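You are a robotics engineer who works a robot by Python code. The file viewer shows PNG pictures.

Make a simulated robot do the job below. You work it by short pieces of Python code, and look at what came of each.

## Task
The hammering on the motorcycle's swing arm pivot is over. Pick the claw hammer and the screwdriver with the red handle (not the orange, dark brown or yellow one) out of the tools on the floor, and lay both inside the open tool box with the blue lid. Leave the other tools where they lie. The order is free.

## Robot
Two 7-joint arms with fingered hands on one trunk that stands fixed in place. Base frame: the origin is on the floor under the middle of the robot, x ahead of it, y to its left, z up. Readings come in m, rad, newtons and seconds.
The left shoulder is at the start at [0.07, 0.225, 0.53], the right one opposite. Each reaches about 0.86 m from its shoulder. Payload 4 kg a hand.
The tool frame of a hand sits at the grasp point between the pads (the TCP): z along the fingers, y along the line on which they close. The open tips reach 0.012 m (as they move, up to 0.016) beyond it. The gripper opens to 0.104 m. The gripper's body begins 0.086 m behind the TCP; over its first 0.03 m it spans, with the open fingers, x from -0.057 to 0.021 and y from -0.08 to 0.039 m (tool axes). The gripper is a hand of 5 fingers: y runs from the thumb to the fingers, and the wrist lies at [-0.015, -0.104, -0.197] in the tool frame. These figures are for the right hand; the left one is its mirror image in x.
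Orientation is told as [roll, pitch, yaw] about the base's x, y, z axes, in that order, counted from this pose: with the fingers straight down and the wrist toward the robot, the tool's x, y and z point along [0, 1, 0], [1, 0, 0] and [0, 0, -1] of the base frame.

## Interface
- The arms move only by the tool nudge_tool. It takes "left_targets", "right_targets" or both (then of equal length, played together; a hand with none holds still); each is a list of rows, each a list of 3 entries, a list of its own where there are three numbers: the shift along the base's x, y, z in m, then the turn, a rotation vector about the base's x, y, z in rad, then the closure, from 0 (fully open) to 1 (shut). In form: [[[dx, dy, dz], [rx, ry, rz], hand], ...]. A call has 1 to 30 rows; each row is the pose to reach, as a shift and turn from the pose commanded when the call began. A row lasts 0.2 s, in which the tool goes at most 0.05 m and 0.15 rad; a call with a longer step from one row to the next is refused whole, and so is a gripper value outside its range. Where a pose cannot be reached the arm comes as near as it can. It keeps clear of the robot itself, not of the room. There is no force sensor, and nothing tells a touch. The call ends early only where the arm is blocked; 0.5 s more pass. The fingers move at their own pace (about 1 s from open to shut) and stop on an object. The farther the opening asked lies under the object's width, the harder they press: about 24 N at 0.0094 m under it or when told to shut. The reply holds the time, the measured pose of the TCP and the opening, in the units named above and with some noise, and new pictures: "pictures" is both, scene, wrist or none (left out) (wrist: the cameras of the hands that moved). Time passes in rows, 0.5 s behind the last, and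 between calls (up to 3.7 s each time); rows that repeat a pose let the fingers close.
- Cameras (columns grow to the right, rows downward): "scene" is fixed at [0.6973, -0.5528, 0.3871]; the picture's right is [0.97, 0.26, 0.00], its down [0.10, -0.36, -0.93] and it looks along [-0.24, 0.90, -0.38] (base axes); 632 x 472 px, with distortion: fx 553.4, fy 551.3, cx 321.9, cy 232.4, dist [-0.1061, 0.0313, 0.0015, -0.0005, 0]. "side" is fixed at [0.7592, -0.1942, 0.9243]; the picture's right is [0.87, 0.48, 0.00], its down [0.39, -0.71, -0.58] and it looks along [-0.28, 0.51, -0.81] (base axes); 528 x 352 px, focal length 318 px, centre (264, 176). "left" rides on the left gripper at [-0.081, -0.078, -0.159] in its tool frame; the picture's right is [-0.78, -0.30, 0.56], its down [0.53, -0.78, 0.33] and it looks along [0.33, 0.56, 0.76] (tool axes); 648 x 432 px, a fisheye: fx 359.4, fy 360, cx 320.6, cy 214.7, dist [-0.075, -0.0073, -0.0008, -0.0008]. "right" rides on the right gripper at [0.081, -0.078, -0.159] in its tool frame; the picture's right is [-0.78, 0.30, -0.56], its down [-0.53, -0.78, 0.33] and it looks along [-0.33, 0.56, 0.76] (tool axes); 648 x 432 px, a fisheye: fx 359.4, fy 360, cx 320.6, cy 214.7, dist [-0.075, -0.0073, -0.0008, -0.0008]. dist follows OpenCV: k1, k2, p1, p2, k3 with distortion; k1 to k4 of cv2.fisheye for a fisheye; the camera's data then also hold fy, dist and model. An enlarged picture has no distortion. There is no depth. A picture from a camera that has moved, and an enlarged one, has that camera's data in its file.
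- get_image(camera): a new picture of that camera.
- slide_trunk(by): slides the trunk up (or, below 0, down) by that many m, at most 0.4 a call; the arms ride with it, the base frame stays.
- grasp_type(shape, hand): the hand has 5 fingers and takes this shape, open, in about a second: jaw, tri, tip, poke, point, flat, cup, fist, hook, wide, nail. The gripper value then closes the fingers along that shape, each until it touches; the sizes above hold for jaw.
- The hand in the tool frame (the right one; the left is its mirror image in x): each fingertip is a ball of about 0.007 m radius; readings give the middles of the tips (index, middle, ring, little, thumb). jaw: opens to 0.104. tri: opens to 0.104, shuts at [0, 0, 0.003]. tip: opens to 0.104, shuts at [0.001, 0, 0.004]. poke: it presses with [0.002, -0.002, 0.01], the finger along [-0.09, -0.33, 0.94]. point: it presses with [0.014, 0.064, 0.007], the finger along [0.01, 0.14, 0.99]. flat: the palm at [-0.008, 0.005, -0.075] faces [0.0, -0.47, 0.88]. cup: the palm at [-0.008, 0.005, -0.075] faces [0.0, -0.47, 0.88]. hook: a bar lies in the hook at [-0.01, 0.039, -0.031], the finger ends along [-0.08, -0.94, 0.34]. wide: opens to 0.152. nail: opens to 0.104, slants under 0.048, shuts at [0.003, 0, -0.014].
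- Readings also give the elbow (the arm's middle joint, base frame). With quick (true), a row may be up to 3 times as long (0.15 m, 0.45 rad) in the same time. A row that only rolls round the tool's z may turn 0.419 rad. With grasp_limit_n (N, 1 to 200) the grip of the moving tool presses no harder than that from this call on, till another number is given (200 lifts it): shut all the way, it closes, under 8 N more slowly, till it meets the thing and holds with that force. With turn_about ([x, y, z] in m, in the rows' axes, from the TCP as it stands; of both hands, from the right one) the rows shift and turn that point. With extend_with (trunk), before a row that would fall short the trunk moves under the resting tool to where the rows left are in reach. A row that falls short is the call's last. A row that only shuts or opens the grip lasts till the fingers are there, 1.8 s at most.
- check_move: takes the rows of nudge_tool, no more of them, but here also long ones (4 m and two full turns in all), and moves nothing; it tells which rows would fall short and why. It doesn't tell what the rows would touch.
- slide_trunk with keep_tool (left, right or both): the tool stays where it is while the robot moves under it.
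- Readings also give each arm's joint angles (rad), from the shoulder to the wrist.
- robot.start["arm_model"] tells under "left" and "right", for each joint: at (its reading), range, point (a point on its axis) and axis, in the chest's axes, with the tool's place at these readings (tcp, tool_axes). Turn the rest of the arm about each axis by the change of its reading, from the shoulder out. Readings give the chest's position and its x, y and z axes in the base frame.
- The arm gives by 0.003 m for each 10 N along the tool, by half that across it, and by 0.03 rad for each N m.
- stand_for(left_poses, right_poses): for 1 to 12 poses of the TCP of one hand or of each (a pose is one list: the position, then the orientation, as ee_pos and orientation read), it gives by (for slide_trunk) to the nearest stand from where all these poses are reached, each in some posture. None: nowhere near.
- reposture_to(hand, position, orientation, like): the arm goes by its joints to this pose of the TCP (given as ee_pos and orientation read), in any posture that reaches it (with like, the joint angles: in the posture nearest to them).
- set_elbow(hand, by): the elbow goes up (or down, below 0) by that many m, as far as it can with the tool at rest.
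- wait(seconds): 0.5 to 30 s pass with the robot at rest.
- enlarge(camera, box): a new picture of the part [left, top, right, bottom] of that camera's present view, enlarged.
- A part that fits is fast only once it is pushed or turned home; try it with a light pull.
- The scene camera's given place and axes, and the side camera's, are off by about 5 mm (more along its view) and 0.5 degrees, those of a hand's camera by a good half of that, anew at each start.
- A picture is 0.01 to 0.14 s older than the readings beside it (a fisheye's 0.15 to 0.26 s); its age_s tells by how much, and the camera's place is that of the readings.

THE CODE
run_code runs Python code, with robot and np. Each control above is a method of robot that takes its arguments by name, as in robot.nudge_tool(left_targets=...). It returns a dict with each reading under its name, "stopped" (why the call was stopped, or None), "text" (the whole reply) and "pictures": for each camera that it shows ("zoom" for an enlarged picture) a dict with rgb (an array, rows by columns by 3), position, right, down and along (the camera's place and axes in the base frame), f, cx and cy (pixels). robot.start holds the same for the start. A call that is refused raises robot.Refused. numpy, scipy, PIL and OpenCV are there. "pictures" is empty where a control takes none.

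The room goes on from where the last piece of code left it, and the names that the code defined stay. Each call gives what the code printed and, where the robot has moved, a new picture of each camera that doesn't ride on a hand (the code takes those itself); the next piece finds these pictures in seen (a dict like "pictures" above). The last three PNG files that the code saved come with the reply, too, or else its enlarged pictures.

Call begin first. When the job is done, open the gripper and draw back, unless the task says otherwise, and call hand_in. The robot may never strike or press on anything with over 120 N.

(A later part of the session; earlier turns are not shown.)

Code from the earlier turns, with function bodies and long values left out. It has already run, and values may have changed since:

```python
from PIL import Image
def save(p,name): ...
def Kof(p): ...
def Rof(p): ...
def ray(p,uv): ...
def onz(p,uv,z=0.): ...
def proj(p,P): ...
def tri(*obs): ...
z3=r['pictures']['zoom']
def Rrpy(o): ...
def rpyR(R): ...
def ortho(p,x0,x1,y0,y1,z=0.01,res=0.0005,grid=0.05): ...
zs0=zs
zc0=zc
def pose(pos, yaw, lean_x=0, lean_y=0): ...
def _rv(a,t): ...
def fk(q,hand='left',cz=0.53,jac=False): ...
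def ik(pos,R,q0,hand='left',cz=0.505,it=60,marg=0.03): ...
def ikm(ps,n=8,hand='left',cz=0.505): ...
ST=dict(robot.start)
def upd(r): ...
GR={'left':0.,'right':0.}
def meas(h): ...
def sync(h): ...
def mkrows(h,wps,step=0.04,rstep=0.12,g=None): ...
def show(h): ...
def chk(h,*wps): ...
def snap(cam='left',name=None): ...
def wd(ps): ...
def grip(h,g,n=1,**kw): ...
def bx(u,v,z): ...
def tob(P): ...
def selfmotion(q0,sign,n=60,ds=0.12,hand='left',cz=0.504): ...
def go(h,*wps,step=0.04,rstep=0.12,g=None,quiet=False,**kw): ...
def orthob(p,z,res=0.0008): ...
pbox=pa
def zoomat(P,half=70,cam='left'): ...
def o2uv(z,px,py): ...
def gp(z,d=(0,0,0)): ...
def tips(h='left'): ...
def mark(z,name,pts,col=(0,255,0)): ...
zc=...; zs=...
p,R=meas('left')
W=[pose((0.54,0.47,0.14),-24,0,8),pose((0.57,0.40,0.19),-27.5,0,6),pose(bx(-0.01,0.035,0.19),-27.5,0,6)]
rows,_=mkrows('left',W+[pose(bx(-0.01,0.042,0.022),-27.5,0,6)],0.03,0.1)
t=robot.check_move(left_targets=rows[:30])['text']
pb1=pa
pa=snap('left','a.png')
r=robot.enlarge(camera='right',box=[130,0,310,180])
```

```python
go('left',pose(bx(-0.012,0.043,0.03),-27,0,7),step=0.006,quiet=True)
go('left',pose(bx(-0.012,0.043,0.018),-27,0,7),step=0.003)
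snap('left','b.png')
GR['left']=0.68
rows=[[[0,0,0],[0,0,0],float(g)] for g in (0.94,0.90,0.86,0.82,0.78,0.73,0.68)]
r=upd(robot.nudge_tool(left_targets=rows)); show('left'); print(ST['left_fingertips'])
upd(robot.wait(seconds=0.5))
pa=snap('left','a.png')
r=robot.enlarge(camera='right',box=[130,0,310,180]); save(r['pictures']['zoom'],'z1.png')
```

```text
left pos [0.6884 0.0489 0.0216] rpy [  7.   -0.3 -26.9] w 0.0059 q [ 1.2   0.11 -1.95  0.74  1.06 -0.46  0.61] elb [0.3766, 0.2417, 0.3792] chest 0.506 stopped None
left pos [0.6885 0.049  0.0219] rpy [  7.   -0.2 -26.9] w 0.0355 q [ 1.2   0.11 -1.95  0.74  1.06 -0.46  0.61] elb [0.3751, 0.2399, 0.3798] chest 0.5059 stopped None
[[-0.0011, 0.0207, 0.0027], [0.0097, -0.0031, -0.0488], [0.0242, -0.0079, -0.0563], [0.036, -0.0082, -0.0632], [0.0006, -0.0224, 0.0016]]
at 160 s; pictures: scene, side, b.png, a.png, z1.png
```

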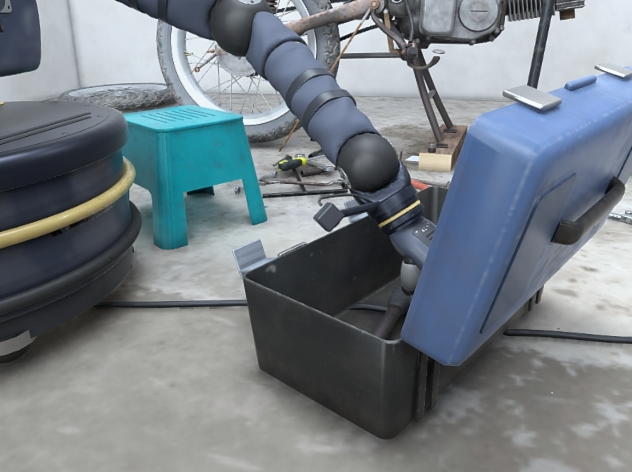

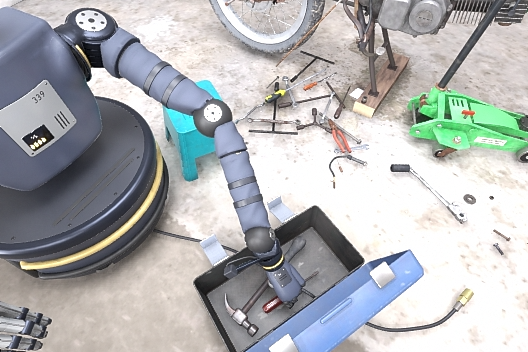

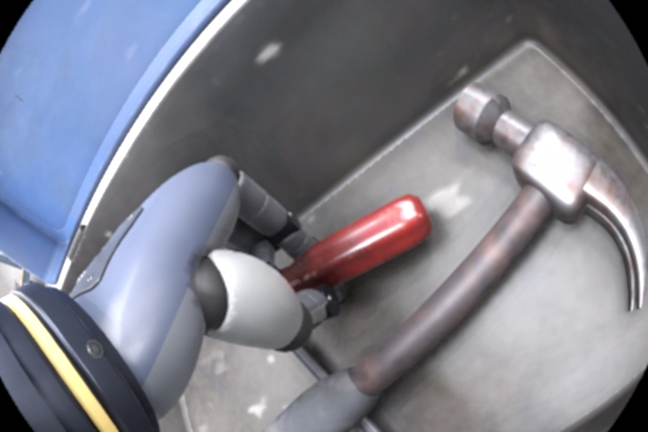

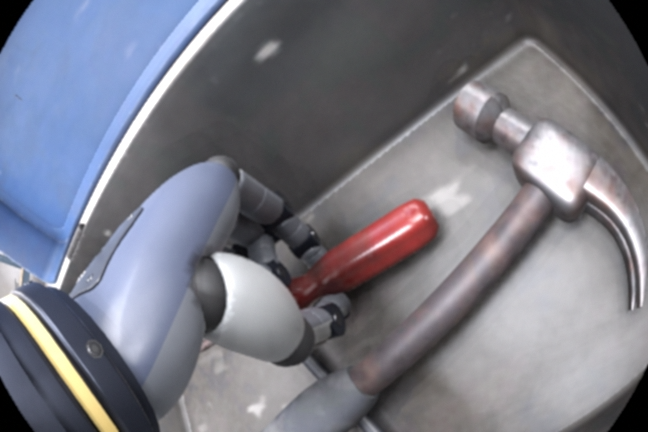

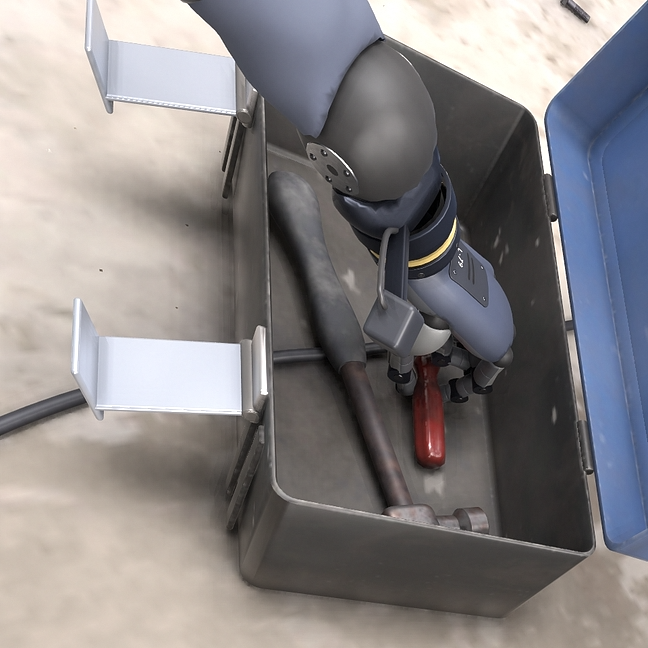

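```python
go('left',pose(bx(-0.012,0.043,0.05),-27,0,7),step=0.006)
snap('left','b.png')
go('left',pose(bx(-0.012,0.035,0.23),-27,0,7),step=0.025)
upd(robot.wait(seconds=0.5))
pa=snap('left','a.png')
```

```text
left pos [0.6884 0.0499 0.0509] rpy [  7.   -0.2 -26.9] w 0.0348 q [ 1.28  0.17 -1.96  0.88  1.03 -0.52  0.68] elb [0.3824, 0.2616, 0.4012] chest 0.5029 stopped None
left pos [0.6814 0.0516 0.23  ] rpy [  7.1  -0.2 -26.9] w 0.0348 q [ 1.6   0.35 -1.87  1.29  1.17 -0.81  0.68] elb [0.3868, 0.3219, 0.5077] chest 0.5019 stopped None
at 165 s; pictures: scene, side, b.png, a.png
```

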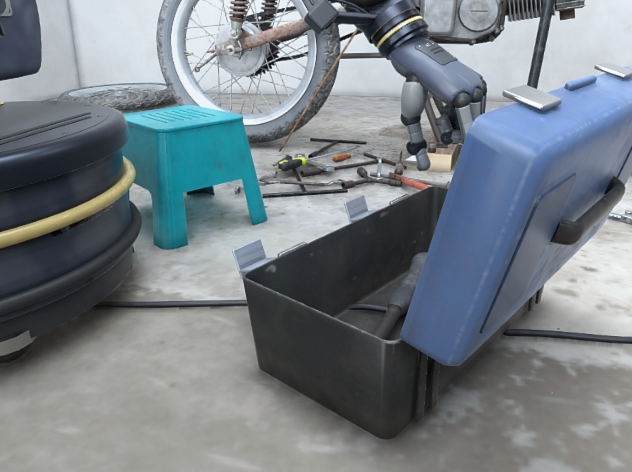

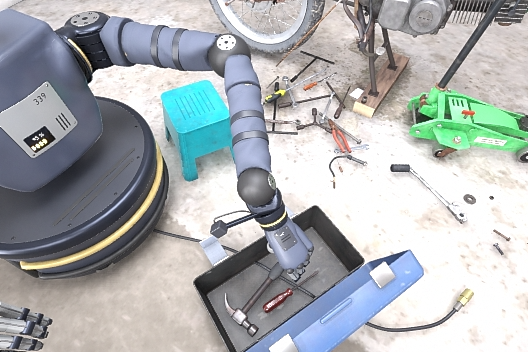

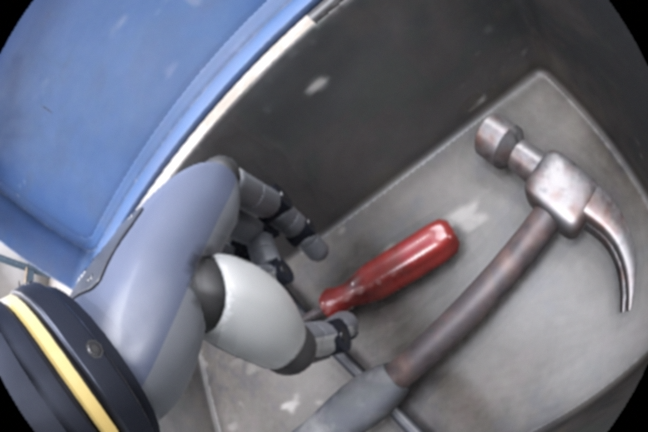

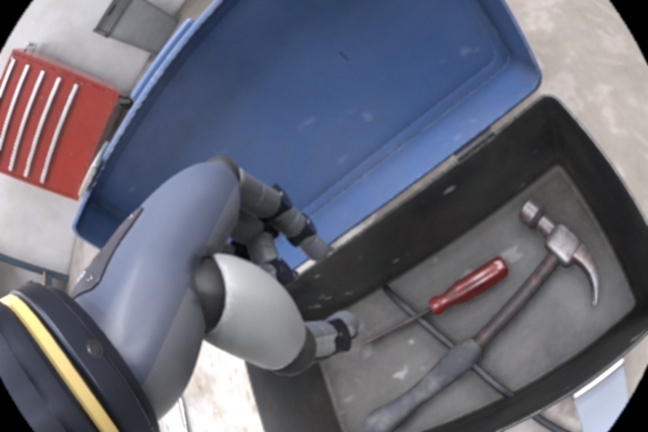

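```python
go('left',pose((0.58,0.22,0.33),-15,0,4),pose((0.40,0.50,0.40),0),pose((0.28,0.58,0.40),0),step=0.035)
r=upd(robot.grasp_type(shape='jaw',hand='left')); GR['left']=0
grip('left',0.0,grasp_limit_n=200)
upd(robot.wait(seconds=3))
e1=robot.enlarge(camera='side',box=[230,40,400,190])['pictures']['zoom']
e2=robot.enlarge(camera='scene',box=[250,120,460,230])['pictures']['zoom']
e3=robot.enlarge(camera='side',box=[170,170,440,352])['pictures']['zoom']
def pair(a,b,name):
    h,w=a['rgb'].shape[:2]; I=Image.new('RGB',(2*w,h)); I.paste(Image.fromarray(a['rgb']),(0,0)); I.paste(Image.fromarray(b['rgb']),(w,0)); I.save(name)
pair(zs0,e1,'c1.png'); pair(zc0,e2,'c2.png'); pair(z3,e3,'c3.png')
```

```text
left pos [0.2792 0.58   0.3997] rpy [-0.1  0.1 -0.1] w 0.0348 q [ 2.17  2.14 -1.52  1.94  1.6  -1.57 -0.2 ] elb [-0.0634, 0.5121, 0.4137] chest 0.5056 stopped None
0.0 w 0.103 pos [0.2795, 0.5799, 0.3998] [[-0.0062, 0.0587, 0.0029], [0.0109, 0.0592, 0.0037], [0.0278, 0.0586, 0.0007], [0.0426, 0.0572, -0.0189], [0.0, -0.059, 0.0016]] None
at 174 s; pictures: scene, side, c1.png, c2.png, c3.png
```

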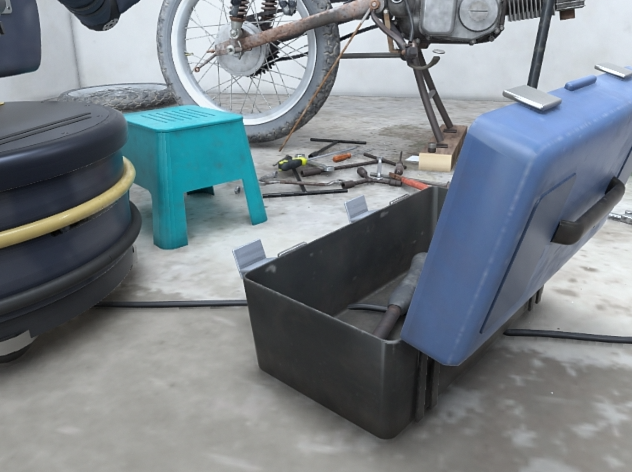

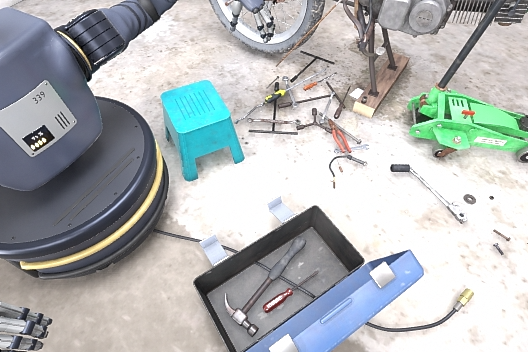

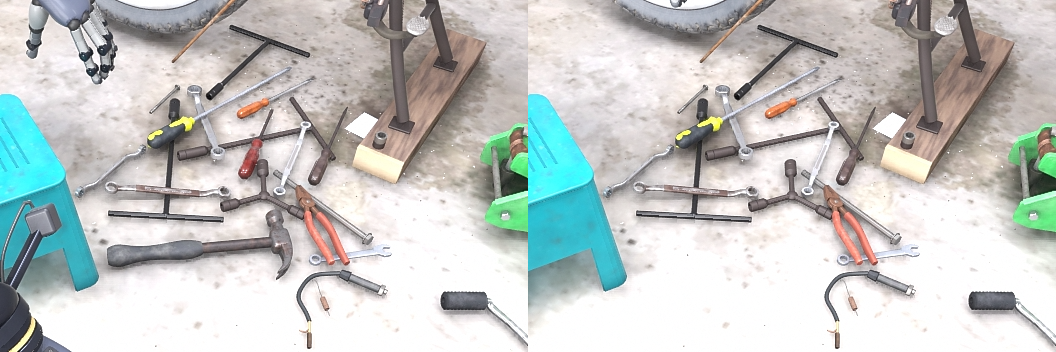

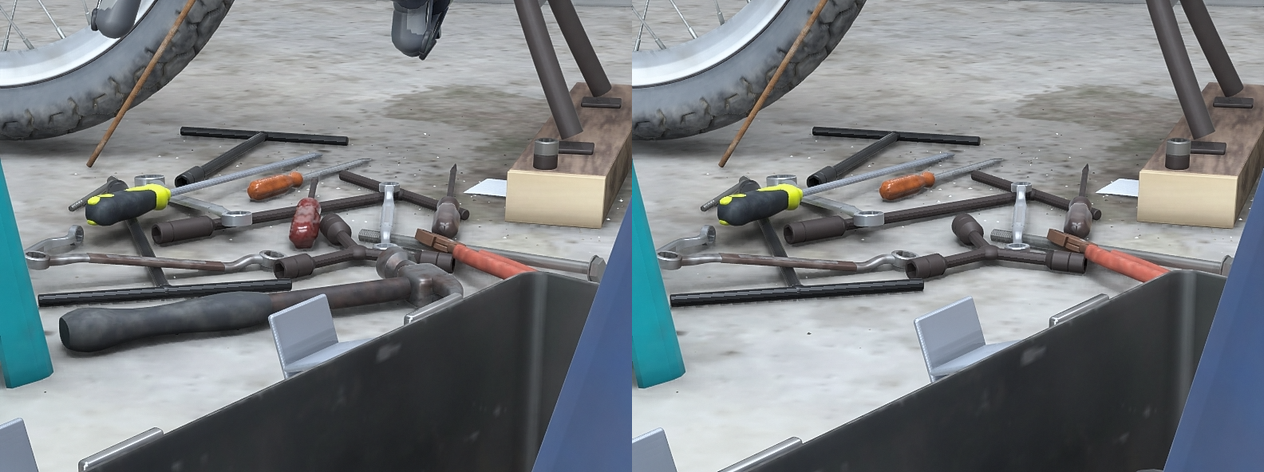

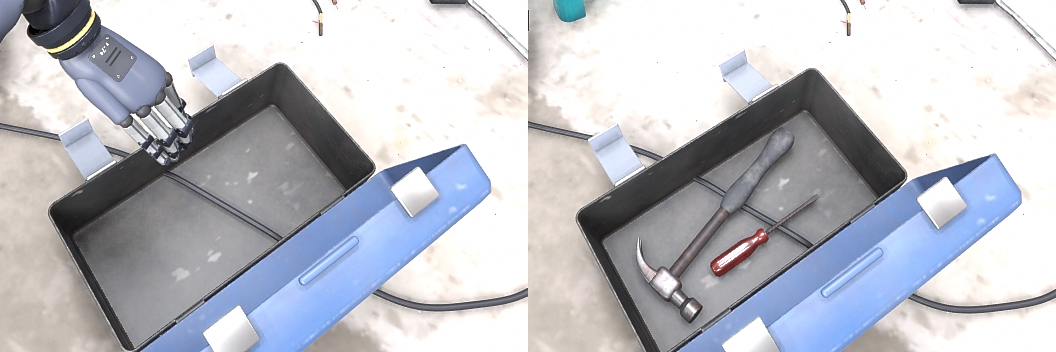

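Request:
hand_in()

```text
Handed in.
```

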